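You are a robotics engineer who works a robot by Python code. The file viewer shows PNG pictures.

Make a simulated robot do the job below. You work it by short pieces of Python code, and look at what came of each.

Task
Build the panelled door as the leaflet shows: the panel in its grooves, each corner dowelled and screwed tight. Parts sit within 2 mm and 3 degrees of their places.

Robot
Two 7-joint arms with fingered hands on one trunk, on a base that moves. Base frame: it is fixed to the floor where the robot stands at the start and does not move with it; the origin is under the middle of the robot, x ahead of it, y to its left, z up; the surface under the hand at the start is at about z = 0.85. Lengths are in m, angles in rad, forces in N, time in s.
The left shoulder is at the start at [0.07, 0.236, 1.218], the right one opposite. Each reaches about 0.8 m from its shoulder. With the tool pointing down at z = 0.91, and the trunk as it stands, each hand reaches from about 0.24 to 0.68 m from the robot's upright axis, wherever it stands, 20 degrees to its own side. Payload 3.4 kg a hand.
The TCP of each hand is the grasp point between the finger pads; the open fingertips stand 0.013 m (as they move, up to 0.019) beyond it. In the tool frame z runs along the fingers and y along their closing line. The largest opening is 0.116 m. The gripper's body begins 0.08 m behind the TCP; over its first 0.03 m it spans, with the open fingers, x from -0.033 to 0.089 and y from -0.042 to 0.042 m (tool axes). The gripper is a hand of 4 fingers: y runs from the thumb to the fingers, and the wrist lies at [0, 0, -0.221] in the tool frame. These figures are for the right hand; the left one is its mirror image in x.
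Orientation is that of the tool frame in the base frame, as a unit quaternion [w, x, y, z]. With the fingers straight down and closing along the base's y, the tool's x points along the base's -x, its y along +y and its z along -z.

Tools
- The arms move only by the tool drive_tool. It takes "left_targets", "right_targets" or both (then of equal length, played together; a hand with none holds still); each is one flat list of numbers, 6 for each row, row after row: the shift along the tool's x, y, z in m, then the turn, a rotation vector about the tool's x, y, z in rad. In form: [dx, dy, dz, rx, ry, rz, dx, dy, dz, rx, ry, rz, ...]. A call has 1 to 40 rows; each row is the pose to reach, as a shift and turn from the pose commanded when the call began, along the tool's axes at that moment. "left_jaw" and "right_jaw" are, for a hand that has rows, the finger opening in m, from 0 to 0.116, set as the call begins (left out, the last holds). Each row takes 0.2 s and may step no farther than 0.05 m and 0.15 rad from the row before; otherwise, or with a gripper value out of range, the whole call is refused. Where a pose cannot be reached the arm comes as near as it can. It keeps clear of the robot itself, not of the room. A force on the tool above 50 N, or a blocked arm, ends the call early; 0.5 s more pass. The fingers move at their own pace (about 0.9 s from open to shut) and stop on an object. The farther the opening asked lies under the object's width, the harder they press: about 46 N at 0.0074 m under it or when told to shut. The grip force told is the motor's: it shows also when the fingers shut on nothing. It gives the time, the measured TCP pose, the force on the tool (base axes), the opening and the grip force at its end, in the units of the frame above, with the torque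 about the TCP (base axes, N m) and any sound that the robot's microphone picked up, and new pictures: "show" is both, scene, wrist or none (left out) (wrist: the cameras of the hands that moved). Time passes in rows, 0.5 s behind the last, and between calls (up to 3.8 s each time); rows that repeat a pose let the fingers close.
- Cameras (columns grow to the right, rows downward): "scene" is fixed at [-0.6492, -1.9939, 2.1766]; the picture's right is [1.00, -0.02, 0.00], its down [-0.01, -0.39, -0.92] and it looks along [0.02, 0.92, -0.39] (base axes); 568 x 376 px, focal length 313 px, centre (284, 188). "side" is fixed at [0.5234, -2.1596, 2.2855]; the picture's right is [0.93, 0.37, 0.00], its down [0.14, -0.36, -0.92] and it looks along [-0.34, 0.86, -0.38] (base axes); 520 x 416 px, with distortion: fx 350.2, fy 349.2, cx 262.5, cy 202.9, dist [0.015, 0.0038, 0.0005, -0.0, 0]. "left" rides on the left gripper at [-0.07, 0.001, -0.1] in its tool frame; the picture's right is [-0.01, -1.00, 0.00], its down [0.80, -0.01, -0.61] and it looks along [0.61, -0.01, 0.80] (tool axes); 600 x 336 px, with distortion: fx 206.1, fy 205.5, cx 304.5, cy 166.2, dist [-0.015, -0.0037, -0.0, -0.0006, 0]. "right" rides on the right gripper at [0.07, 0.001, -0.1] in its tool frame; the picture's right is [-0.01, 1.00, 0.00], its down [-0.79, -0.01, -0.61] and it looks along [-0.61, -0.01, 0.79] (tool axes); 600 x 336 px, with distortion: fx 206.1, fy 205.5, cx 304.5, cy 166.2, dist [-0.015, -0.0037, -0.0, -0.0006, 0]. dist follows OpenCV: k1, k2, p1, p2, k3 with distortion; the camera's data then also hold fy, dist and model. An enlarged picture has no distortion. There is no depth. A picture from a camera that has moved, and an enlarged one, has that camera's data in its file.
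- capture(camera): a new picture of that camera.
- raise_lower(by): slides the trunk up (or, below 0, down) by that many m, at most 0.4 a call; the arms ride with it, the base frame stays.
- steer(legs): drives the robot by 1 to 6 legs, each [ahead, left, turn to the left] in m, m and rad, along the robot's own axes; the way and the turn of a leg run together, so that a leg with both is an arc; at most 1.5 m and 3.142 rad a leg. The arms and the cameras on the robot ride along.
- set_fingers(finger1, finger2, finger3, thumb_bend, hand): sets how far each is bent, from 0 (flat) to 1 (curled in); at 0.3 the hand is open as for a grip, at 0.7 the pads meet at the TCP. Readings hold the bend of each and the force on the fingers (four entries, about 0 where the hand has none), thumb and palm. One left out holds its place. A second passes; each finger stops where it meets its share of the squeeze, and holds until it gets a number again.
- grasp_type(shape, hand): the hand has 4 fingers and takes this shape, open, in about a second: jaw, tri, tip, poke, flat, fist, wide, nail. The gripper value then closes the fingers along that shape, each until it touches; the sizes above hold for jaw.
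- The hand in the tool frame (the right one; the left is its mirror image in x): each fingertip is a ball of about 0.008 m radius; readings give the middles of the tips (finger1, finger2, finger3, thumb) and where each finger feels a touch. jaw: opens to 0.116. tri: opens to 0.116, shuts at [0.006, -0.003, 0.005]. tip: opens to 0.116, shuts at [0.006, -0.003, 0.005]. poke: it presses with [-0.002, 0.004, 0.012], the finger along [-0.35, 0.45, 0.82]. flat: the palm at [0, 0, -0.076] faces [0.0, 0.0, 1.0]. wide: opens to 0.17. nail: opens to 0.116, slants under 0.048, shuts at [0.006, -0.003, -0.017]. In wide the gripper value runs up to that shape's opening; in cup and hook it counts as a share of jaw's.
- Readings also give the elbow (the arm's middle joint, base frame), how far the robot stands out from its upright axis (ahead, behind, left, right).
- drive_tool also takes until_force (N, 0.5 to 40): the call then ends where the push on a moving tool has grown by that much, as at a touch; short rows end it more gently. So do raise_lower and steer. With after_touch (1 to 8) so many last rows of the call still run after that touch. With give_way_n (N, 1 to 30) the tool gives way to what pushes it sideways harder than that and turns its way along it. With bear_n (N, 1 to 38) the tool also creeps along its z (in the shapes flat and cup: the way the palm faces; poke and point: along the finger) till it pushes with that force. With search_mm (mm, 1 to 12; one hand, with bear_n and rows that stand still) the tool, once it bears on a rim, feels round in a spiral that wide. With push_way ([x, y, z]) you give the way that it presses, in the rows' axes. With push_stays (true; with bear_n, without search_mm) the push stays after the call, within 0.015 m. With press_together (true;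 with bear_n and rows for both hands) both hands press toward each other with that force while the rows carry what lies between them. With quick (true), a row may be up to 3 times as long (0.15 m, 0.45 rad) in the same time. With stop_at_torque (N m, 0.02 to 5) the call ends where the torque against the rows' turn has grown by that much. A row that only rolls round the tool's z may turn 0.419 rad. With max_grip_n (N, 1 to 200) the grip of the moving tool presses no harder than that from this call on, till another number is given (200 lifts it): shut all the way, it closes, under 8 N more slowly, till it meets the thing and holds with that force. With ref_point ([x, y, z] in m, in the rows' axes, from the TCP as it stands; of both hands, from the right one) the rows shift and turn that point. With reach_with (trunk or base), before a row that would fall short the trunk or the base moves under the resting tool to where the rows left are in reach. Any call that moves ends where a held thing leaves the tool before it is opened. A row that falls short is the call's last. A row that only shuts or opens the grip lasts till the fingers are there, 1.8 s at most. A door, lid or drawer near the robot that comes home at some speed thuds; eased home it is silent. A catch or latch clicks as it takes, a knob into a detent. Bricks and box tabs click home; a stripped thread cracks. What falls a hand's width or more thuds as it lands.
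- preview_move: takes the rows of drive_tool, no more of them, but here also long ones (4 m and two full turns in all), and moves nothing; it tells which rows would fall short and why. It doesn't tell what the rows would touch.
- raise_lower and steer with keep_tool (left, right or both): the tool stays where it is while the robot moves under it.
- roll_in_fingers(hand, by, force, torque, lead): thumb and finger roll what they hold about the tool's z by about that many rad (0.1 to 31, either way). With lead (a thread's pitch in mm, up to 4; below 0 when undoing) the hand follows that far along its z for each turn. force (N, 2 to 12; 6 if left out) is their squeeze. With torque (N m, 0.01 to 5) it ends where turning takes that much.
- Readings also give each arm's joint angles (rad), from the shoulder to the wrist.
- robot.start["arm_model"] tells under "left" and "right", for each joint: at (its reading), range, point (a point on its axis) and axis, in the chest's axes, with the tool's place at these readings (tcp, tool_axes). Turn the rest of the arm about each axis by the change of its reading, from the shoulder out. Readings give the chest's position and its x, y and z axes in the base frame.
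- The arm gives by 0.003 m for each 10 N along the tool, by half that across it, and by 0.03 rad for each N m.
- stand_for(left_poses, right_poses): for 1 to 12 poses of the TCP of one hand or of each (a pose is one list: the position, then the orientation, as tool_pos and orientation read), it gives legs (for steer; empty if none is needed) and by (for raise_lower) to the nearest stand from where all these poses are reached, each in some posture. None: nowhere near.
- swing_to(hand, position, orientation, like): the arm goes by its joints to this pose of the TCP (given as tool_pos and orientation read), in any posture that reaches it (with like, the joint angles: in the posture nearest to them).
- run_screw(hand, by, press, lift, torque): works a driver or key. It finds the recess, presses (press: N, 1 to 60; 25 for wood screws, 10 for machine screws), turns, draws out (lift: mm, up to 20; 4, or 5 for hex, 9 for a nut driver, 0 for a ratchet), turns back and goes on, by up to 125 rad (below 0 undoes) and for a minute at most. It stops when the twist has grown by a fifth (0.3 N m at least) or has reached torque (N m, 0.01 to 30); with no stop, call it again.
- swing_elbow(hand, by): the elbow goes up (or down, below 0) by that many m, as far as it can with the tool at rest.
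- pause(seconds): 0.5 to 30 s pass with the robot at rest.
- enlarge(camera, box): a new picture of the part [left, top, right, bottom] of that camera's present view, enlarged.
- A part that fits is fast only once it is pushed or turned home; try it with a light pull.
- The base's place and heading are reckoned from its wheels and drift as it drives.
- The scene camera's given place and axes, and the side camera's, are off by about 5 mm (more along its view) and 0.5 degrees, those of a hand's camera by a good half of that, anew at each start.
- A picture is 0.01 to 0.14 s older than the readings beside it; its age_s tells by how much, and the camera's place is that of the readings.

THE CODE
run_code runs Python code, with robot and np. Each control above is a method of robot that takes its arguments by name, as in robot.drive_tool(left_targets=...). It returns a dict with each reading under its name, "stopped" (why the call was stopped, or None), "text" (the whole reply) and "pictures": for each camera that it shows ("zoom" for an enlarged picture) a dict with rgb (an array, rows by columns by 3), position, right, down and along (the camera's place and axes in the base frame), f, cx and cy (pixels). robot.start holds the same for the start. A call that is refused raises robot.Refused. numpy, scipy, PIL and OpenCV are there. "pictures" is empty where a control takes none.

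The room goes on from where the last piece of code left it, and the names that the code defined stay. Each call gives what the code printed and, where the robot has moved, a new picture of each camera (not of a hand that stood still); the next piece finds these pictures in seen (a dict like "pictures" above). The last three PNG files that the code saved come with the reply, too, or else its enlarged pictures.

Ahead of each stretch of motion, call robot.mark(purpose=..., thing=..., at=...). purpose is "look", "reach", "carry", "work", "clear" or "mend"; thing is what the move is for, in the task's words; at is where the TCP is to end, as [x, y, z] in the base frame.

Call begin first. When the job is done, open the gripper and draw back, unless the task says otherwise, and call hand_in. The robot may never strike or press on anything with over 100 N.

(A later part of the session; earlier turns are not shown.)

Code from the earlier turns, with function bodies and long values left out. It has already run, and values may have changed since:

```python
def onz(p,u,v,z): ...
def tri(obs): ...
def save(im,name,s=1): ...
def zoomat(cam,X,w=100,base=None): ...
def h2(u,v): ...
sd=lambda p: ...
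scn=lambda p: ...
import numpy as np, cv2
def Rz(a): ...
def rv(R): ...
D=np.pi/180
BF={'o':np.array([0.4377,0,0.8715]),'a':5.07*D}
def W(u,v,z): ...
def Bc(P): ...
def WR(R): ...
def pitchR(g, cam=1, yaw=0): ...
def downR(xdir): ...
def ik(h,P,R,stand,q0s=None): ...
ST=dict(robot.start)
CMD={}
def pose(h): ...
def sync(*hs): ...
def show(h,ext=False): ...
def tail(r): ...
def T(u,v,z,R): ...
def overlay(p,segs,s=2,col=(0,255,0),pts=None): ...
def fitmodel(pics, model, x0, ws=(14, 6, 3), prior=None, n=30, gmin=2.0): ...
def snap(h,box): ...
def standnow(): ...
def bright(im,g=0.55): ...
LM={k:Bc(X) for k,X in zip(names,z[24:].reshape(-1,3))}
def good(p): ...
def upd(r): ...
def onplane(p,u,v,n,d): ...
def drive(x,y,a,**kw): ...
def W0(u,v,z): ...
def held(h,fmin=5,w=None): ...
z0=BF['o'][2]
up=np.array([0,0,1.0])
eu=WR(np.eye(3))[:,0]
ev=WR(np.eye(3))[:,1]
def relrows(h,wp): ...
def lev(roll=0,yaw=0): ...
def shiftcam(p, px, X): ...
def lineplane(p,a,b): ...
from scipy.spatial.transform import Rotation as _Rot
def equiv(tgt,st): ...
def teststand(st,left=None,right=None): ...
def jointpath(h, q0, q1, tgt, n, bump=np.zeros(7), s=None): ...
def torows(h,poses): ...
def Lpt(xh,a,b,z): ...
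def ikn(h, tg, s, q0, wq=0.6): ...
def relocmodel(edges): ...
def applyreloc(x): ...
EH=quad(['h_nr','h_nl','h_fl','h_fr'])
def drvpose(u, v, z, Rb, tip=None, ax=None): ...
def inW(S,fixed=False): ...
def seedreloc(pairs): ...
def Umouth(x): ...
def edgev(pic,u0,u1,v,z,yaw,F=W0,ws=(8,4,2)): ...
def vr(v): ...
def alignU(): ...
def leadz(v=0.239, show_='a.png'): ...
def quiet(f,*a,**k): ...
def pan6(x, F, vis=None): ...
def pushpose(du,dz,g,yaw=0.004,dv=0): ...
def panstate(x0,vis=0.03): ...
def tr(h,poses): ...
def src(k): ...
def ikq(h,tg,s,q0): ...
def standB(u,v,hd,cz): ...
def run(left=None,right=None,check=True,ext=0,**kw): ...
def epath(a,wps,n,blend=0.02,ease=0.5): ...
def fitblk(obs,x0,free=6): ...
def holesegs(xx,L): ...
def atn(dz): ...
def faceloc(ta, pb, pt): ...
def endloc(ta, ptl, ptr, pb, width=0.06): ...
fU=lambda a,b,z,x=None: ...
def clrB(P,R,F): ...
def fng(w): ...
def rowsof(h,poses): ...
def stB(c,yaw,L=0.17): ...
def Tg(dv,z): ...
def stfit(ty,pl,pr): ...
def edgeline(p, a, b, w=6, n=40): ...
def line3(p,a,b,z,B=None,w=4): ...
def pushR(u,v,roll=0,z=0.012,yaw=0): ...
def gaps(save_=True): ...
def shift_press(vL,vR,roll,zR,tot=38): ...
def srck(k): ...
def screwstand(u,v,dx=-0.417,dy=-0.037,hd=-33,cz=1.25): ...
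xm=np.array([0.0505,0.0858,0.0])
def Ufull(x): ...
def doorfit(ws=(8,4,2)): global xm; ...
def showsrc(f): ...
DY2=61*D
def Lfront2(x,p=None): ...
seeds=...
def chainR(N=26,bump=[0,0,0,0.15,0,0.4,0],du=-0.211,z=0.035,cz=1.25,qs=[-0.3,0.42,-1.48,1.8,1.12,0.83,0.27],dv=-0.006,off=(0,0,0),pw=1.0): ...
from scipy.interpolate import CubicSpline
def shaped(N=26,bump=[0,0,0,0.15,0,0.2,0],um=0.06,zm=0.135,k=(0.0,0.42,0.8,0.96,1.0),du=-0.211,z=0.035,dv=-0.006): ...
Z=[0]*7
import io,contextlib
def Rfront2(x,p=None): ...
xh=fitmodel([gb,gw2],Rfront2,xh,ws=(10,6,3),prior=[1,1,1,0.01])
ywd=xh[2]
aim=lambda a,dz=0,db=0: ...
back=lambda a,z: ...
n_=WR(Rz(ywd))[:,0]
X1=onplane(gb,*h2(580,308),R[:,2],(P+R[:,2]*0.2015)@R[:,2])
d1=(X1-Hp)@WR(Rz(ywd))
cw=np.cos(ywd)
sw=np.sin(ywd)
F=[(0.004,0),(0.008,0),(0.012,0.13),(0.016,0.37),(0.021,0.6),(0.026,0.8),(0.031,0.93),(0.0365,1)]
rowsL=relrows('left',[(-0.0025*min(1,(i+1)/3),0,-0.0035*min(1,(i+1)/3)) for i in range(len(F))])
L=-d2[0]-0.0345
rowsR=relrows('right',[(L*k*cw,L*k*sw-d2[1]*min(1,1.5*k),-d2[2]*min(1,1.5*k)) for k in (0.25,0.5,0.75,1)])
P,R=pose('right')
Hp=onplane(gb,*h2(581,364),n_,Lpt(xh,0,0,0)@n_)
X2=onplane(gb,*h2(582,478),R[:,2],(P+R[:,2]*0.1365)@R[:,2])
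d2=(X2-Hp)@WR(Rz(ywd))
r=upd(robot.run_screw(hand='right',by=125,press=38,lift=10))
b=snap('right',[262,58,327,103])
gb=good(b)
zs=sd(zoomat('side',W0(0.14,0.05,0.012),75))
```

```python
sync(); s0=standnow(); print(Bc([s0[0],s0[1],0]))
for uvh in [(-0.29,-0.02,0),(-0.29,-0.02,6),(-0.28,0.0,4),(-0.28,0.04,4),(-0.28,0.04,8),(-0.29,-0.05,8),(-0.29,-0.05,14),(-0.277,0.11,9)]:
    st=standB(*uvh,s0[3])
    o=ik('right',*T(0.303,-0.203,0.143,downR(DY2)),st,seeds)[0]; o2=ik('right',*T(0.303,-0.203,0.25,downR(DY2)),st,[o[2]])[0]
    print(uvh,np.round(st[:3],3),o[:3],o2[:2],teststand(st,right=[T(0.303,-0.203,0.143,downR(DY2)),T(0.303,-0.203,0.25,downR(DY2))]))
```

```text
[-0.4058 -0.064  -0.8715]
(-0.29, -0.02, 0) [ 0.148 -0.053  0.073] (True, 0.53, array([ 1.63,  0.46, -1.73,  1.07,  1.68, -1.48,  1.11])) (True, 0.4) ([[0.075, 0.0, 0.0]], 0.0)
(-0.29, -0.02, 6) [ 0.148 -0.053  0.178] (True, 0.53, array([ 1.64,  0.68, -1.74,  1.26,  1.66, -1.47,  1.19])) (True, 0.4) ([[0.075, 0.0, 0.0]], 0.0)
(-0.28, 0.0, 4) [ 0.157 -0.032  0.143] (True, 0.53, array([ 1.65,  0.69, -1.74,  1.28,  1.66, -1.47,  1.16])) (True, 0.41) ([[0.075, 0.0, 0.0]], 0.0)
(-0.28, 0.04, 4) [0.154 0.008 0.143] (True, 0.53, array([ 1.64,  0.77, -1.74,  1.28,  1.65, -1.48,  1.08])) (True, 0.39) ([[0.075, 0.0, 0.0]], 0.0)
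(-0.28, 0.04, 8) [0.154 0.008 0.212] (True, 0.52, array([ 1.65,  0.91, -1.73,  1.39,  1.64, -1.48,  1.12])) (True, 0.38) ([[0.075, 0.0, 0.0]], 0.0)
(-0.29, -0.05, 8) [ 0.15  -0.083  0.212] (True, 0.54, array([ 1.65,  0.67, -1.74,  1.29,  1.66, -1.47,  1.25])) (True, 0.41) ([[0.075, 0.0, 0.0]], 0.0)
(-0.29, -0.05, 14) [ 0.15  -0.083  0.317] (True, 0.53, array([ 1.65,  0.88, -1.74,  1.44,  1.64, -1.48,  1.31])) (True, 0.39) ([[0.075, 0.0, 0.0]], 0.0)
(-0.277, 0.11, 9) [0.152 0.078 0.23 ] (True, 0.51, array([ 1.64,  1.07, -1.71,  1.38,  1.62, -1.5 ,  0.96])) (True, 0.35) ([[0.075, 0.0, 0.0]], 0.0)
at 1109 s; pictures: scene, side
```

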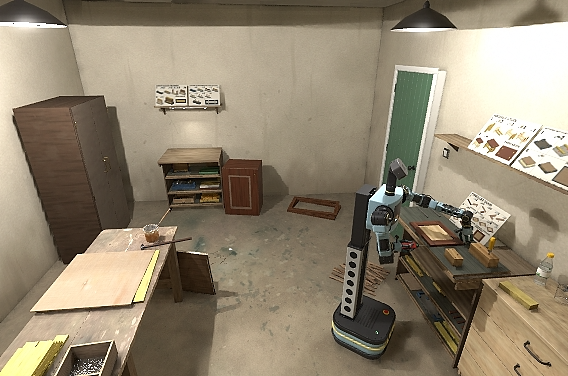

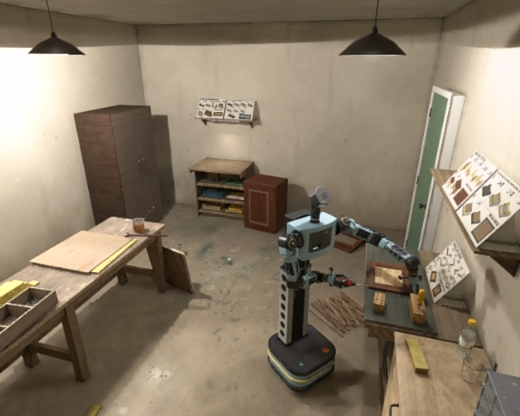

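```python
S8=standB(-0.287,0.0,5,s0[3]); print(np.round(S8,3))
TIP=np.array([-0.002,-0.0062,0.139]); DAX=np.array([0.0,-0.022,1.0]); DAX/=np.linalg.norm(DAX)
P,R=CMD['right']; ax=R@DAX; Rr=WR(lev(0,-0.03))
w0=[(P-0.006*ax,R),(P-0.018*ax+0.001*up,R),(P-0.036*ax+0.005*up,_Rot.from_rotvec(0.5*rv(Rr@R.T)).as_matrix()@R),(P-0.052*ax+0.014*up,Rr)]
jR=np.array(ST['right_joint angles']); q0=ikn('right',w0[-1],s0,jR)
tgR=equiv(T(0.245,-0.195,0.25,downR(DY2)),S8); print('target',Bc(tgR[0]))
q1=ikn('right',tgR,s0,[1.55,0.85,-1.4,1.45,1.55,-1.75,1.1])
keep=CMD['right']
def retpath(bump,um=0.03,zm=0.125,N=24,k=(0.08,0.3,0.72)):
    CMD['right']=w0[-1]; pr=jointpath('right',q0,q1,tgR,N,bump=np.array(bump)); CMD['right']=keep
    a=Bc(w0[-1][0]+w0[-1][1]@TIP); b=Bc(tgR[0]+tgR[1]@TIP)
    K=np.array([a,[0.4*a[0]+0.6*um,a[1]+k[0]*(b[1]-a[1]),0.3*a[2]+0.7*zm],[um,a[1]+k[1]*(b[1]-a[1]),zm],[0.45*b[0]+0.55*um,a[1]+k[2]*(b[1]-a[1]),0.5*(zm+b[2])],b])
    cs=CubicSpline([0,0.25,0.5,0.75,1],K,bc_type='natural')
    out=[(W(*cs((i+1)/N))-R_@TIP,R_) for i,(P_,R_) in enumerate(pr)]
    torows('right',w0+out)
    ch=[equiv(T(0.303,-0.203,z,downR(DY2)),S8) for z in (0.22,0.143,0.25)]
    print(robot.preview_move(right_targets=rowsof('right',w0+out+ch))['text'].split('\n')[0][:200])
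    print(np.array([Bc(P_+R_@TIP).round(2) for P_,R_ in out[1::2]]).tolist())
    return out
for kw in [dict(bump=Z),dict(bump=Z,um=0.0),dict(bump=Z,um=0.05),dict(bump=[0.1,0,0,0.2,0,0,0],um=0.01)]:
    print(kw); pr=retpath(**kw)
Pl,Rl_=CMD['left']; tgL=T(0.19,-0.03,0.14,pitchR(8*D,1,0))
for t in np.linspace(0,1,7):
    s=np.array(s0)*(1-t)+np.array(S8)*t; Q=Rz(s[2]-s0[2]); f=lambda X: Bc(np.array([s[0],s[1],s[3]])+Q@(X-np.array([s0[0],s0[1],s0[3]]))).round(3)
    print(f(tgR[0]+tgR[1]@TIP),f(tgL[0]))
```

```text
[ 0.15  -0.033  0.16   1.25 ]
right ik [ 0.25  0.12 -2.06  1.6   1.7   1.38  0.2 ] err 0.0
target [-0.1576 -0.5733  0.25  ]
right ik [ 1.62  0.82 -1.36  1.55  1.6  -1.82  1.33] err 0.0
{'bump': [0, 0, 0, 0, 0, 0, 0]}
right max step 0.032 0.112
every row is in reach
[[-0.02, -0.06, 0.05], [-0.01, -0.08, 0.07], [0.01, -0.1, 0.09], [0.02, -0.12, 0.11], [0.03, -0.16, 0.12], [0.03, -0.21, 0.12], [0.01, -0.28, 0.13], [-0.02, -0.35, 0.12], [-0.06, -0.42, 0.12], [-0.09, -0.48, 0.11], [-0.13, -0.53, 0.11], [-0.16, -0.57, 0.11]]
{'bump': [0, 0, 0, 0, 0, 0, 0], 'um': 0.0}
right max step 0.032 0.112
every row is in reach
[[-0.03, -0.06, 0.05], [-0.02, -0.08, 0.07], [-0.01, -0.1, 0.09], [-0.0, -0.12, 0.11], [0.0, -0.16, 0.12], [-0.0, -0.21, 0.12], [-0.02, -0.28, 0.13], [-0.04, -0.35, 0.12], [-0.07, -0.42, 0.12], [-0.1, -0.48, 0.11], [-0.13, -0.53, 0.11], [-0.16, -0.57, 0.11]]
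{'bump': [0, 0, 0, 0, 0, 0, 0], 'um': 0.05}
right max step 0.033 0.112
every row is in reach
[[-0.02, -0.06, 0.05], [0.0, -0.08, 0.07], [0.02, -0.1, 0.09], [0.04, -0.12, 0.11], [0.05, -0.16, 0.12], [0.05, -0.21, 0.12], [0.03, -0.28, 0.13], [-0.0, -0.35, 0.12], [-0.05, -0.42, 0.12], [-0.09, -0.48, 0.11], [-0.12, -0.53, 0.11], [-0.16, -0.57, 0.11]]
{'bump': [0.1, 0, 0, 0.2, 0, 0, 0], 'um': 0.01}
right max step 0.032 0.132
right hand would fall short: row 19, 20, 21, 22, 23, 24, 25, 26, 27, 28, 29, 30, 31 (row 19: joint 3, 7 at its end (1 is at the shoulder); short by 0.021 m and 0.087 rad; another posture of the arm re
[[-0.02, -0.06, 0.05], [-0.02, -0.08, 0.07], [-0.01, -0.1, 0.09], [0.01, -0.12, 0.11], [0.01, -0.16, 0.12], [0.01, -0.21, 0.13], [-0.01, -0.28, 0.13], [-0.03, -0.35, 0.12], [-0.07, -0.42, 0.12], [-0.1, -0.48, 0.11], [-0.13, -0.53, 0.11], [-0.16, -0.57, 0.11]]
[-0.161 -0.568  0.111] [ 0.19 -0.03  0.14]
[-0.079 -0.522  0.111] [0.201 0.056 0.14 ]
[-0.002 -0.469  0.111] [0.202 0.141 0.14 ]
[ 0.069 -0.408  0.111] [0.194 0.222 0.14 ]
[ 0.133 -0.342  0.111] [0.177 0.3   0.14 ]
[ 0.19  -0.27   0.111] [0.151 0.372 0.14 ]
[ 0.239 -0.194  0.111] [0.119 0.438 0.14 ]
at 1109 s; pictures: scene, side
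```

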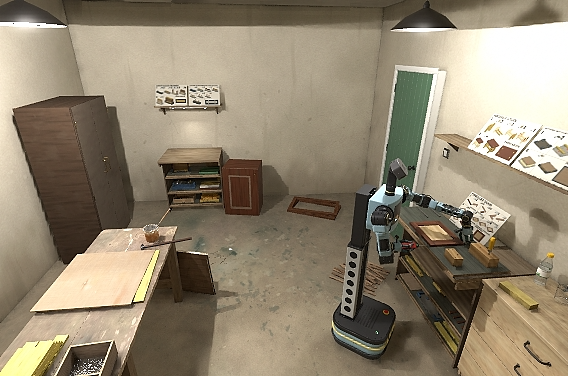

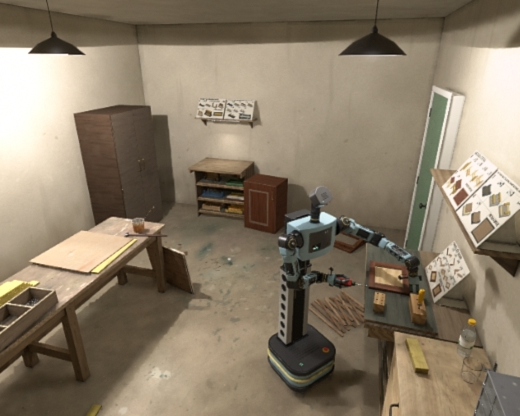

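```python
for bump in ([0.05,0,0,0.1,0,0,0],[0,0,0,0.1,0,0,0],[0.1,0,0,0,0,0,0],[-0.1,0,0,0,0,0,0],[0,0,0,-0.1,0,0,0],[-0.05,0,0,-0.1,0,0,0],[0,0,0,-0.2,0,0,0],[0,0,0,0,0,0.15,0],[0,0,0,0,0,-0.15,0]):
    for um in (0.0,0.03):
        f=io.StringIO()
        with contextlib.redirect_stdout(f): pr=retpath(bump,um=um)
        print(bump,um,f.getvalue().split('\n')[1][:110])
```

```text
[0.05, 0, 0, 0.1, 0, 0, 0] 0.0 every row is in reach
[0.05, 0, 0, 0.1, 0, 0, 0] 0.03 every row is in reach
[0, 0, 0, 0.1, 0, 0, 0] 0.0 every row is in reach
[0, 0, 0, 0.1, 0, 0, 0] 0.03 every row is in reach
[0.1, 0, 0, 0, 0, 0, 0] 0.0 every row is in reach
[0.1, 0, 0, 0, 0, 0, 0] 0.03 every row is in reach
[-0.1, 0, 0, 0, 0, 0, 0] 0.0 every row is in reach
[-0.1, 0, 0, 0, 0, 0, 0] 0.03 every row is in reach
[0, 0, 0, -0.1, 0, 0, 0] 0.0 every row is in reach
[0, 0, 0, -0.1, 0, 0, 0] 0.03 every row is in reach
[-0.05, 0, 0, -0.1, 0, 0, 0] 0.0 every row is in reach
[-0.05, 0, 0, -0.1, 0, 0, 0] 0.03 every row is in reach
[0, 0, 0, -0.2, 0, 0, 0] 0.0 every row is in reach
[0, 0, 0, -0.2, 0, 0, 0] 0.03 every row is in reach
[0, 0, 0, 0, 0, 0.15, 0] 0.0 every row is in reach
[0, 0, 0, 0, 0, 0.15, 0] 0.03 every row is in reach
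[0, 0, 0, 0, 0, -0.15, 0] 0.0 every row is in reach
[0, 0, 0, 0, 0, -0.15, 0] 0.03 every row is in reach
at 1109 s; pictures: scene, side
```

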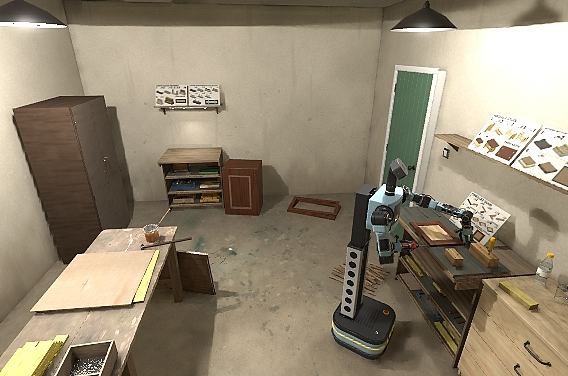

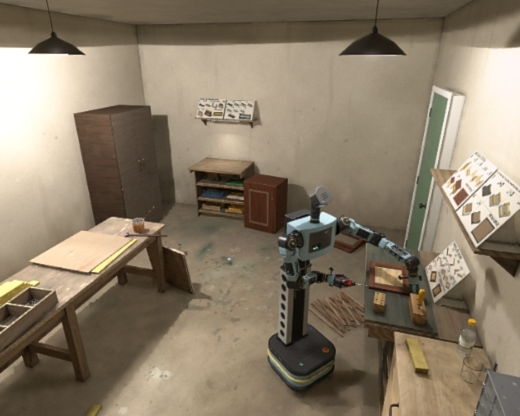

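```python
pr=retpath([0,0,0,-0.05,0,0,0],um=0.02)
Pl,Rl_=CMD['left']
wl=[(Pl,Rl_),(Pl+0.002*eu+0.002*up,Rl_),(Pl+0.005*eu+0.010*up,Rl_),(Pl+0.007*eu+0.025*up,Rl_)]
wl=wl+epath(wl[-1],[(Pl+0.004*eu+0.06*up+0.004*ev,Rl_),tgL],13,blend=0.025,ease=0.3)
robot.mark(purpose='carry',thing='driver back to its holder',at=list(W(0.303,-0.203,0.144)))
r=run(left=wl,right=w0+pr,ext=0); held('right',20)
zc=scn(zoomat('scene',W0(0.03,-0.05,0.01),20)); save(zc,'c.png',2)
doorfit()
gl=good(snap('left',[100,0,600,280])); save(overlay(gl,inW(Ufull(xm)),2),'b.png')
```

```text
right max step 0.033 0.108
every row is in reach
[[-0.02, -0.06, 0.05], [-0.01, -0.08, 0.07], [-0.0, -0.1, 0.09], [0.01, -0.12, 0.11], [0.02, -0.16, 0.12], [0.02, -0.21, 0.12], [0.0, -0.28, 0.13], [-0.03, -0.35, 0.12], [-0.06, -0.42, 0.12], [-0.1, -0.48, 0.11], [-0.13, -0.53, 0.11], [-0.16, -0.57, 0.11]]
left B [ 0.1865 -0.031   0.1339] z [ 0.144  0.    -0.99 ] x [ 0.99  -0.005  0.144] F [-0.6 -0.2  0.6] T [-0.01 -0.01  0.02] w 0.013 gf 0.2 q [ 0.62  1.36 -0.6   1.97  1.29 -1.61 -0.39]
   err mm [-3.5 -1.  -6.1] rot [ 0.001 -0.005 -0.005]
right B [-0.1589 -0.5759  0.2491] z [-0.001  0.01  -1.   ] x [0.956 0.293 0.002] F [-0.3  0.  -3.2] T [-0.01 -0.02  0.  ] w 0.0228 gf 46.1 q [ 2.22  0.76 -2.18  1.57  2.04 -1.45  1.24]
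   err mm [-1.3 -2.6 -0.9] rot [ 0.01   0.001 -0.001]
t 1115.9 stopped: None | stops so far: 1, the hardest at 51 N
held True [55.9 58.5 55.6 57.9] 0.0228
mouth [ 0.0588  0.0921 -0.0167]
at 1116 s; pictures: scene, right, left, side, c.png, a.png, b.png
```

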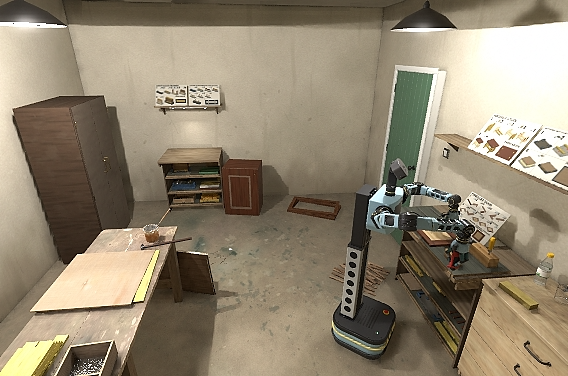

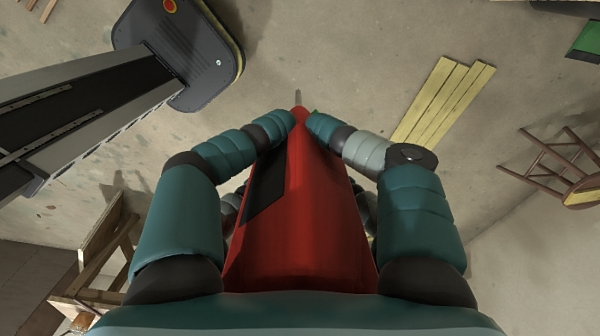

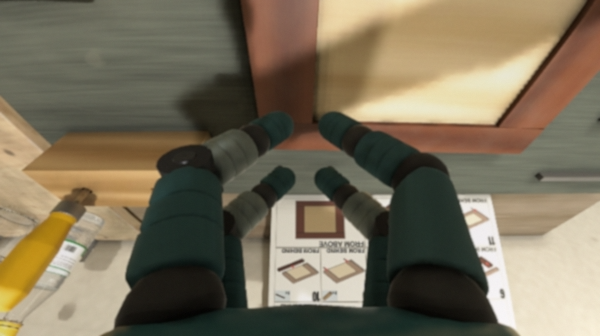

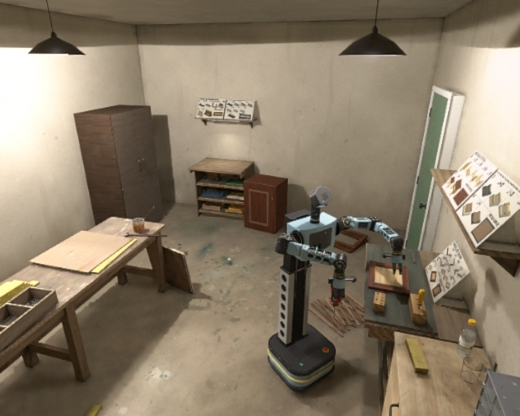

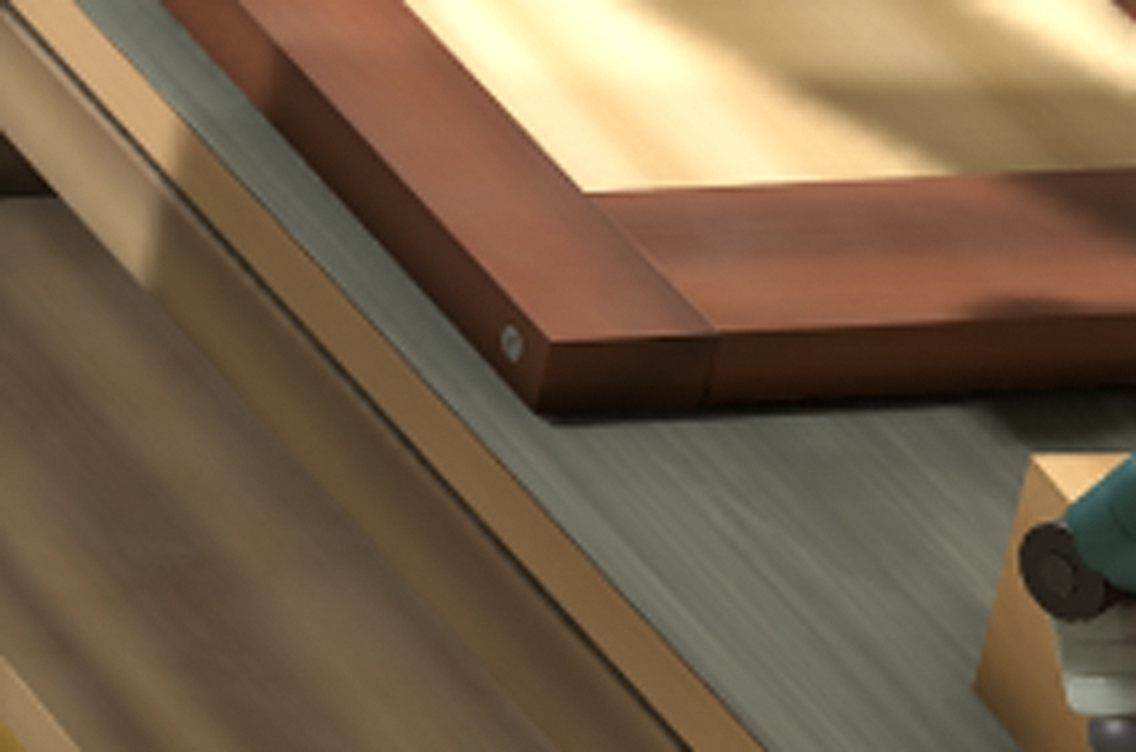

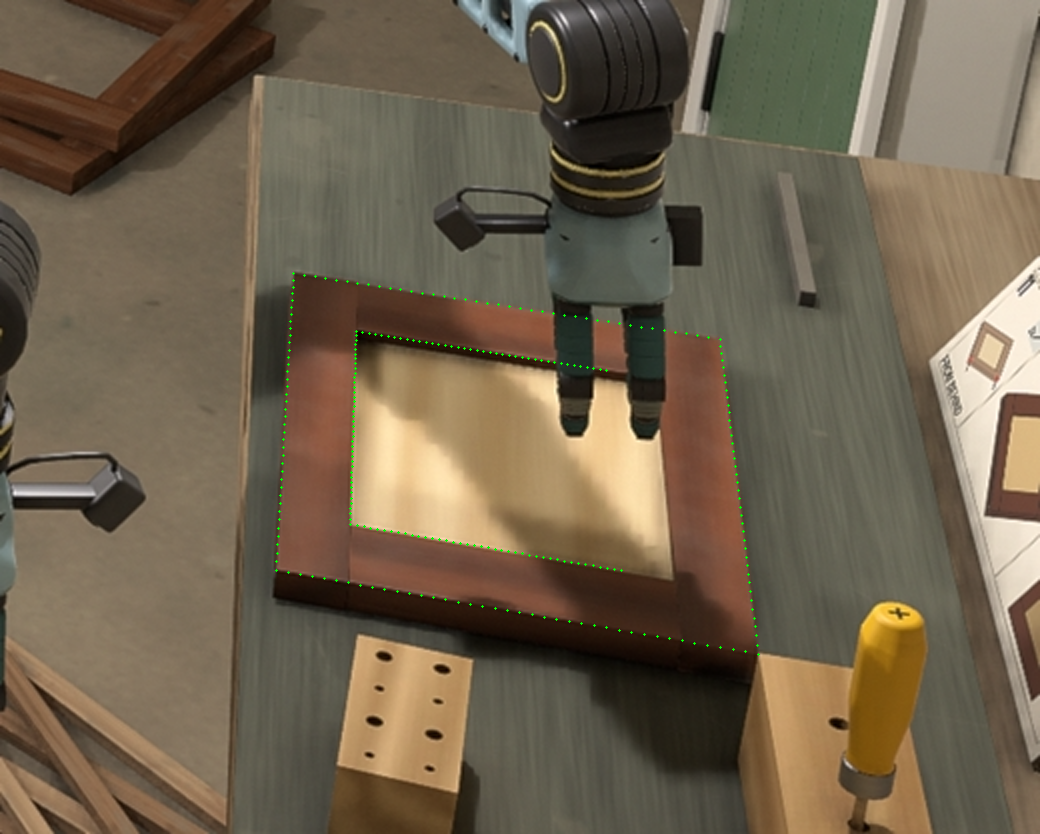

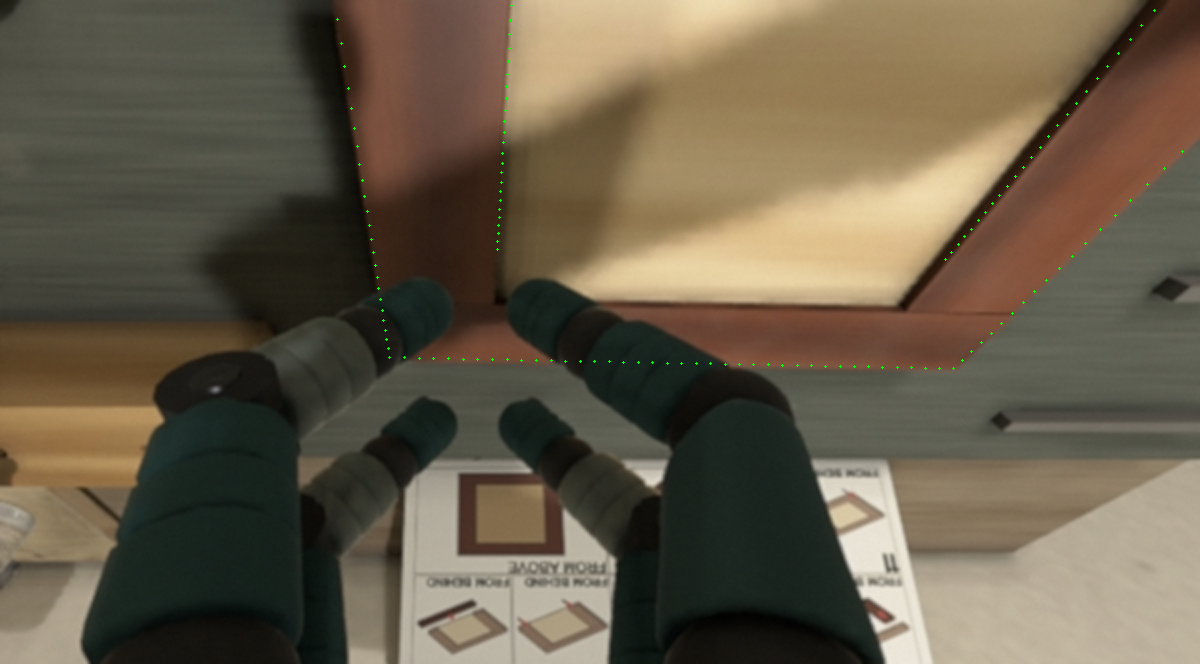

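```python
sync()
ch=[equiv(T(0.303,-0.203,z,downR(DY2)),S8) for z in (0.22,0.143,0.25)]
t_=robot.preview_move(right_targets=rowsof('right',ch))['text']; print(t_[:150]); assert t_.startswith('every row')
print(Bc(ST['right_elbow']))
robot.mark(purpose='carry',thing='driver back to its holder',at=list(W(0.303,-0.203,0.144)))
r=drive(S8[0],S8[1],S8[2]-1.2*D); show('right',1); show('left')
gf_=good(snap('right',[0,0,600,336])); save(overlay(gf_,inW(EH)+inW(Ufull(xm)),2),'a.png')
g1=good(snap('right',[270,30,450,140])); save(overlay(g1,inW(EH),2),'b.png')
```

```text
every row is in reach
right fingertips at the last pose, as now bent (base frame): [[0.382, -0.639, 1.116], [0.35, -0.662, 1.116], [0.335, -0.622, 1.1
[-0.4609 -0.5367  0.4953]
base [0.1525, -0.0403, 0.151] stopped None stops so far: 1, the hardest at 51 N
right B [ 0.2417 -0.208   0.249 ] z [-0.006  0.008 -1.   ] x [0.495 0.869 0.004] F [ 0.8  0.2 -3.4] T [-0.01  0.02 -0.05] w 0.0228 gf 45.6 q [ 2.22  0.76 -2.18  1.57  2.04 -1.45  1.24]
   tips [[0.0194, 0.0091, 0.0018], [-0.0182, 0.0186, 0.0034], [-0.0195, -0.0233, 0.0027], [0.0209, -0.0117, 0.001]] bend [0.7, 0.63, 0.6, 0.65] ff [55.8, 58.6, 55.4, 0.0, 57.8, 0.0]
left B [0.1194 0.4254 0.1351] z [ 0.103  0.098 -0.99 ] x [0.723 0.676 0.142] F [-0.8 -0.4 -0.1] T [0.03 0.01 0.03] w 0.013 gf 0.0 q [ 0.62  1.36 -0.6   1.96  1.29 -1.6  -0.4 ]
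at 1118 s; pictures: scene, right, left, side, a.png, b.png
```

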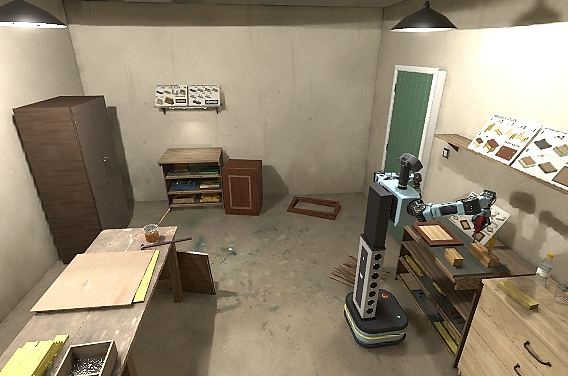

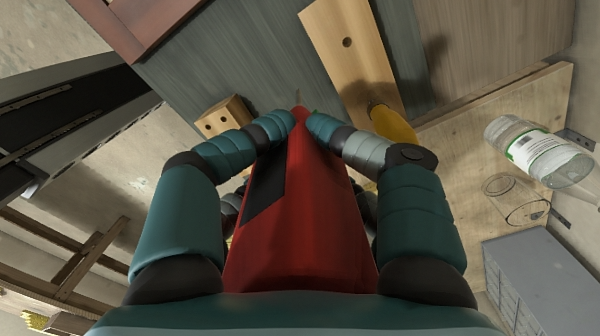

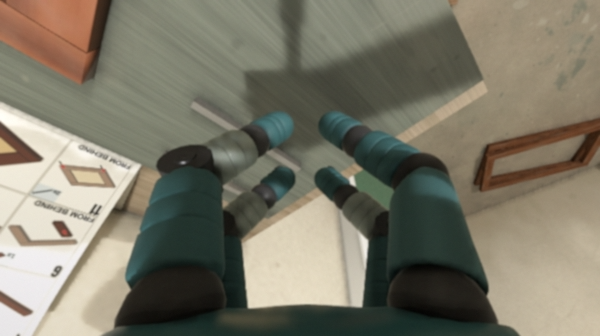

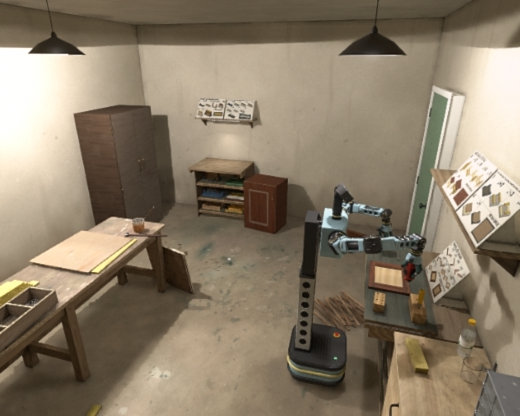

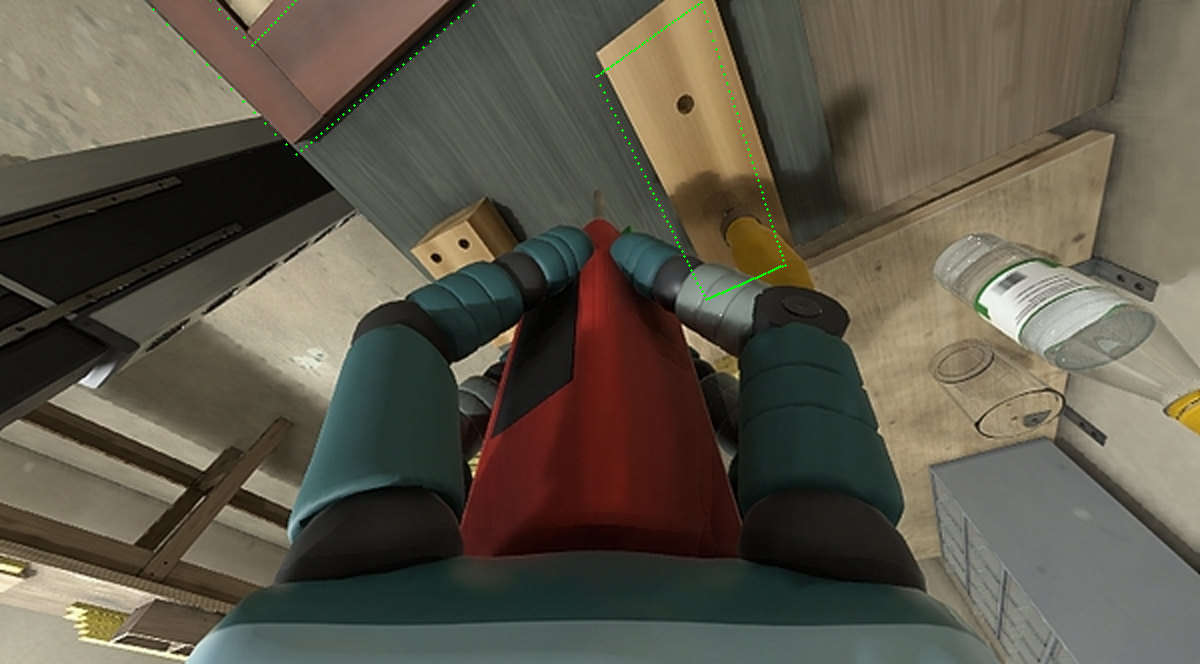

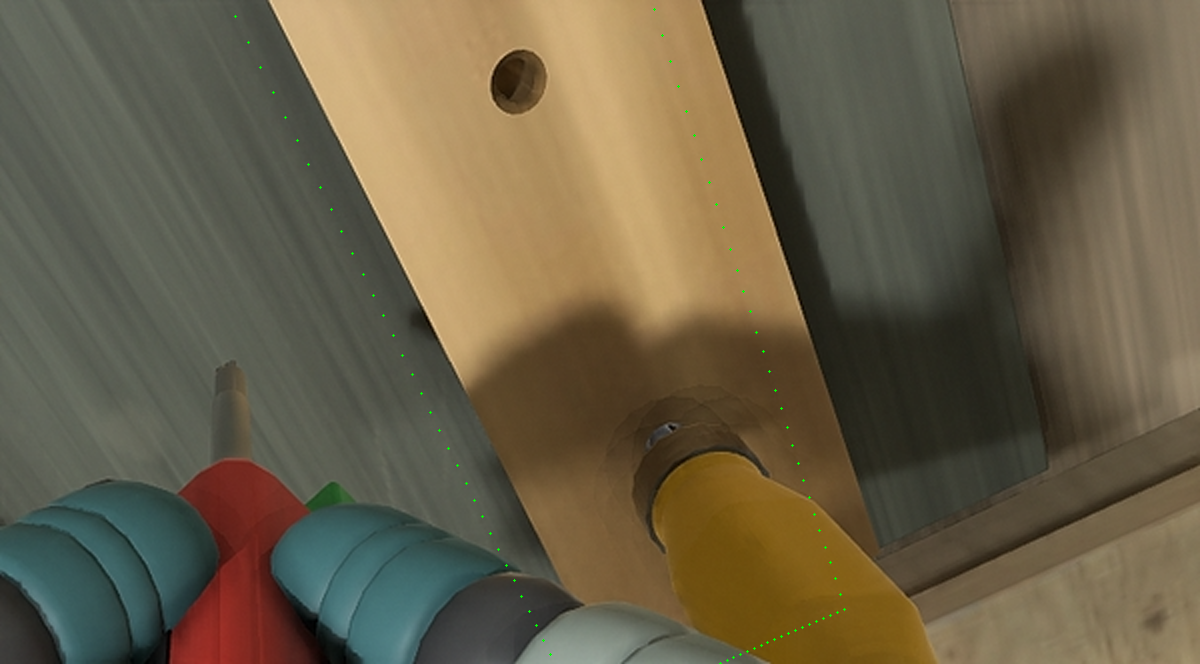

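```python
E=list(Ufull(xm))+list(EH)
x=seedreloc([(LM['h_nl'],onz(gf_,*h2(597,53),z0+0.07)),(fU(-0.04,-0.17,0.02),onz(gf_,*h2(296,141),z0+0.02))])
x=fitmodel([gf_],relocmodel(E),x,ws=(5,3,2))
Hh=onz(g1,*h2(519,82),z0+0.070)
applyreloc(x); sync(); HB=Bc(Hh); print('hole',HB)
b=snap('right',[280,68,340,108]); P,R=pose('right'); gb=good(b); save(overlay(gb,[],2,pts=[P+R@TIP]),'c.png')
DAX=np.array([0.0,-0.025,1.0]); DAX/=np.linalg.norm(DAX)
wr=epath(CMD['right'],[drvpose(HB[0]-0.012,HB[1]-0.001,0.102,downR(DY2)),drvpose(HB[0],HB[1],0.079,downR(DY2))],6,blend=0.012)
r=run(right=wr,left=[CMD['left']],left_jaw=0.08)
P,R=pose('right'); b=snap('right',[275,65,335,105]); gb=good(b); tipw=P+R@TIP; print('tip',Bc(tipw))
save(overlay(gb,[],2,pts=[tipw,Hh,W(*Bc(tipw)[:2],0.070)]),'a.png')
zs=sd(zoomat('side',W0(0.298,-0.21,0.08),20)); save(zs,'b.png',2)
zc=scn(zoomat('scene',W0(0.298,-0.21,0.08),24)); save(zc,'c.png',2)
```

```text
seed [0.0092 0.0084 0.0103] 0.002
fit [0.0079 0.0095 0.0165] n 103 inl 98 med 0.27
BF [ 0.44   -0.0054  0.8715] 5.1218835434111005
hole [ 0.2982 -0.208   0.07  ]
left B [0.1237 0.4181 0.1351] z [ 0.105  0.096 -0.99 ] x [0.734 0.664 0.142] F [-0.8  0.1  0.4] T [-0.01  0.    0.  ] w 0.0795 gf 0.0 q [ 0.62  1.36 -0.6   1.96  1.29 -1.6  -0.4 ]
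   err mm [2.  0.8 0. ] rot [0. 0. 0.]
right B [ 0.3028 -0.2057  0.2165] z [ 0.022 -0.016 -1.   ] x [ 0.488  0.873 -0.003] F [-1.4 -0.3 -3.2] T [ 0.    0.   -0.01] w 0.0228 gf 46.4 q [ 2.02  0.56 -2.14  1.23  2.01 -1.42  1.1 ]
   err mm [ 1.2  1.9 -1.6] rot [-0.003 -0.    -0.004]
t 1120.6 stopped: None | stops so far: 1, the hardest at 51 N
tip [ 0.2994 -0.2065  0.0774]
at 1121 s; pictures: scene, right, left, side, a.png, b.png, c.png
```

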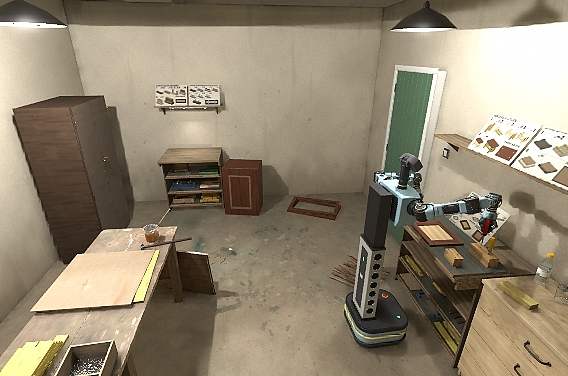

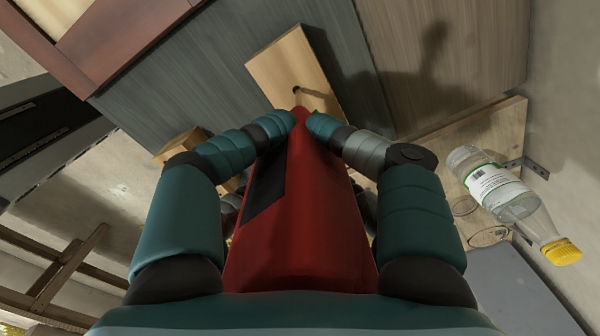

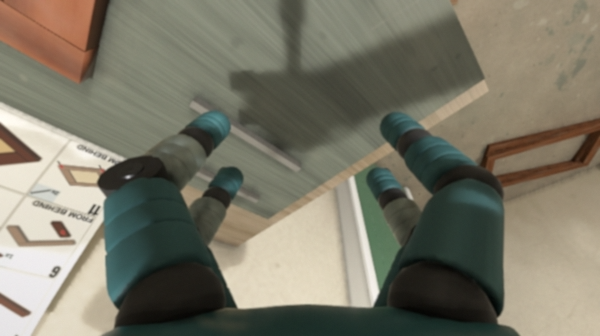

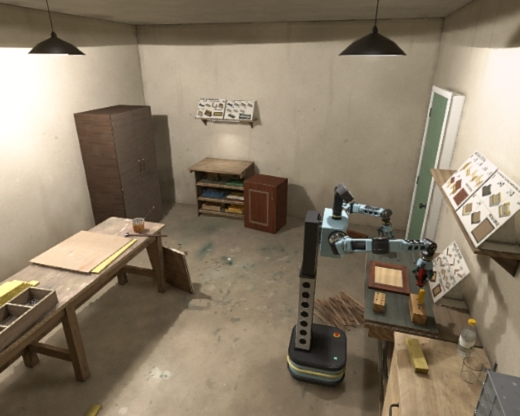

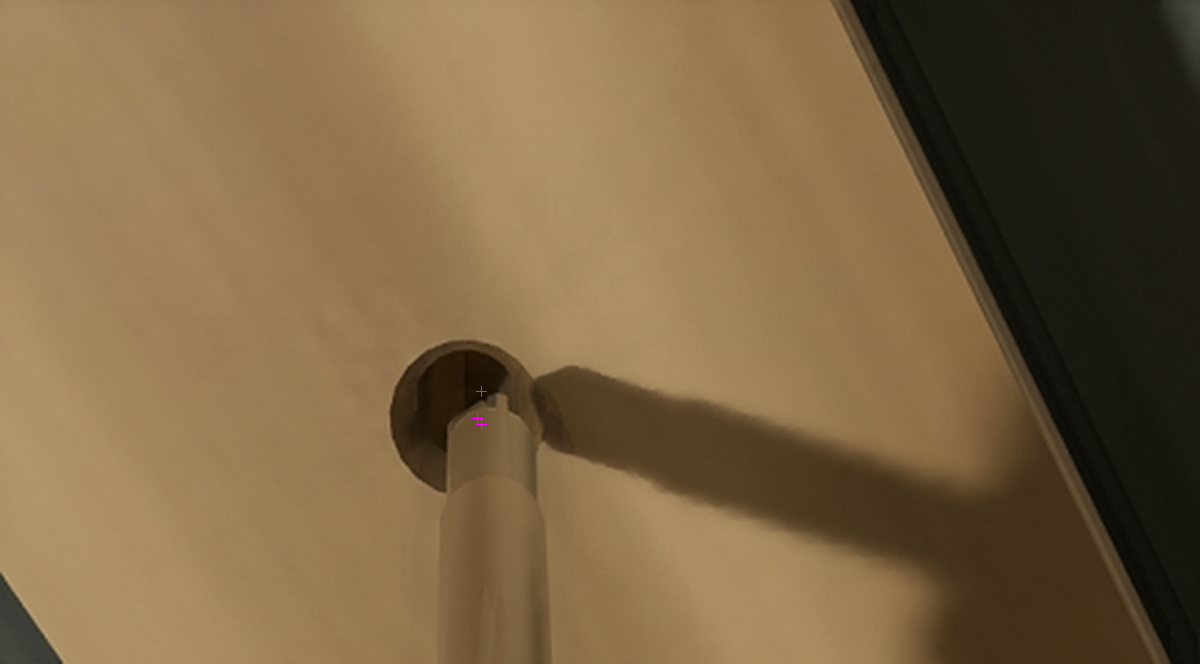

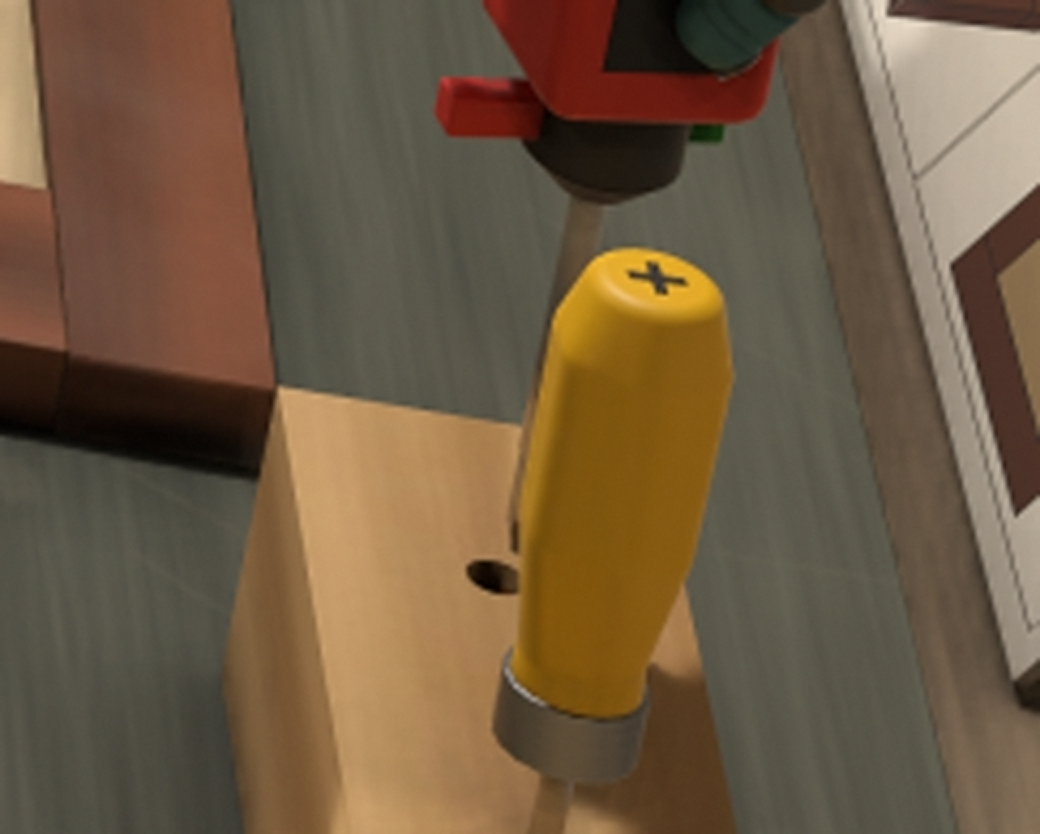

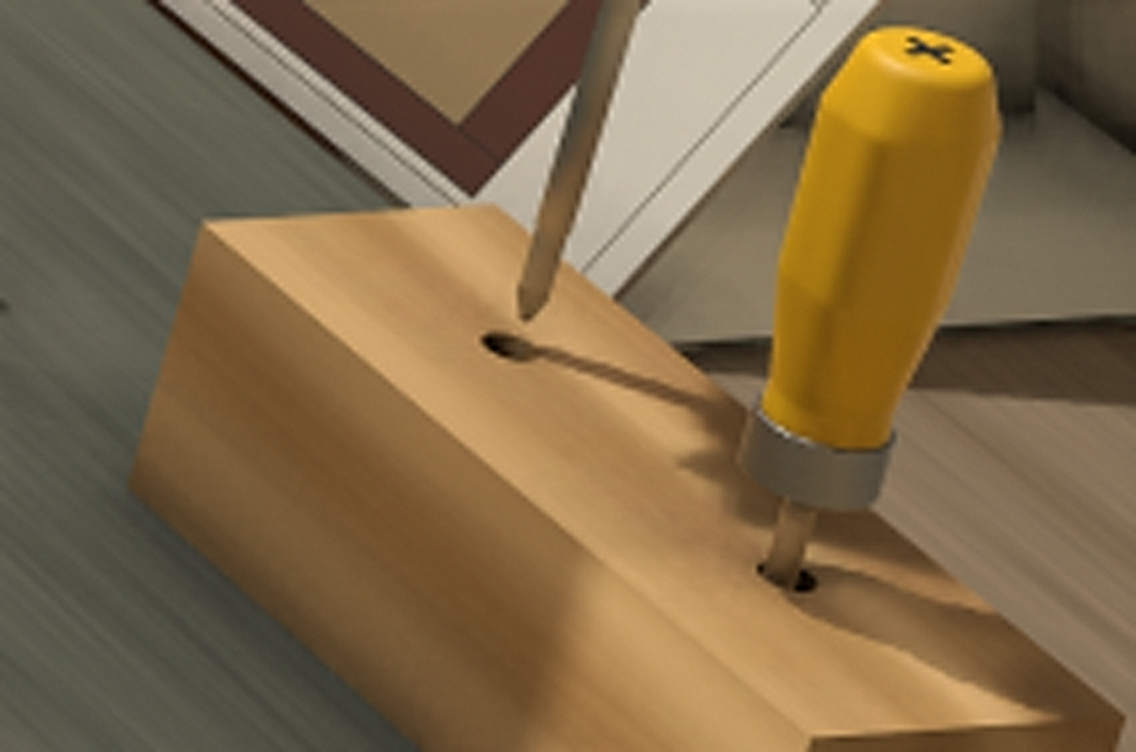

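```python
Hh=onz(gb,*h2(466,417),z0+0.070); zc2=shiftcam(zc,h2(508,346),Hh)
Xt,e=tri([(gb,*h2(491,412)),(zc2,*h2(526,321))]); d=(Hh-Xt)@Rz(BF['a']); print('hole - tip',(d*1000).round(1),np.round(e,4))
n2,o2=lineplane(zc2,h2(622,5),h2(526,321)); n3,o3=lineplane(gb,h2(491,412),h2(494,660))
a_=np.linalg.svd(np.array([n2,n3]))[2][-1]; a_=a_*np.sign(-a_[2]); print('axis',(a_@Rz(BF['a'])).round(3))
assert np.hypot(d[0],d[1])<0.005
sync('right')
zz=[0.002,0.006]+[0.011+0.005*i for i in range(15)]
r=upd(robot.drive_tool(right_targets=relrows('right',[(d[0],d[1],-z) for z in zz]),until_force=9)); sync('right'); show('right',1); print(r['stopped'])
zc=scn(zoomat('scene',W0(0.298,-0.22,0.12),50)); save(zc,'c.png',2)
```

```text
hole - tip [-2.8 -0.8 -5.8] [0.0003 0.0003]
axis [ 0.006  0.013 -1.   ]
right B [ 0.3003 -0.2067  0.2008] z [ 0.022 -0.016 -1.   ] x [ 0.488  0.873 -0.003] F [ 0.1 -0.  -3.9] T [-0.02 -0.01  0.  ] w 0.0229 gf 46.5 q [ 2.01  0.57 -2.16  1.26  2.   -1.37  1.11]
   tips [[0.0202, 0.0091, 0.003], [-0.0182, 0.0186, 0.0034], [-0.0195, -0.0233, 0.0027], [0.0209, -0.0117, 0.001]] bend [0.7, 0.63, 0.6, 0.65] ff [55.9, 59.3, 55.7, 0.1, 58.5, 0.0]
stopped in row 7 (right hand): the force on the tool changed by as much as was asked; the commanded pose now lies on the row's line, as far along as the tool got
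at 1123 s; pictures: scene, right, side, c.png
```

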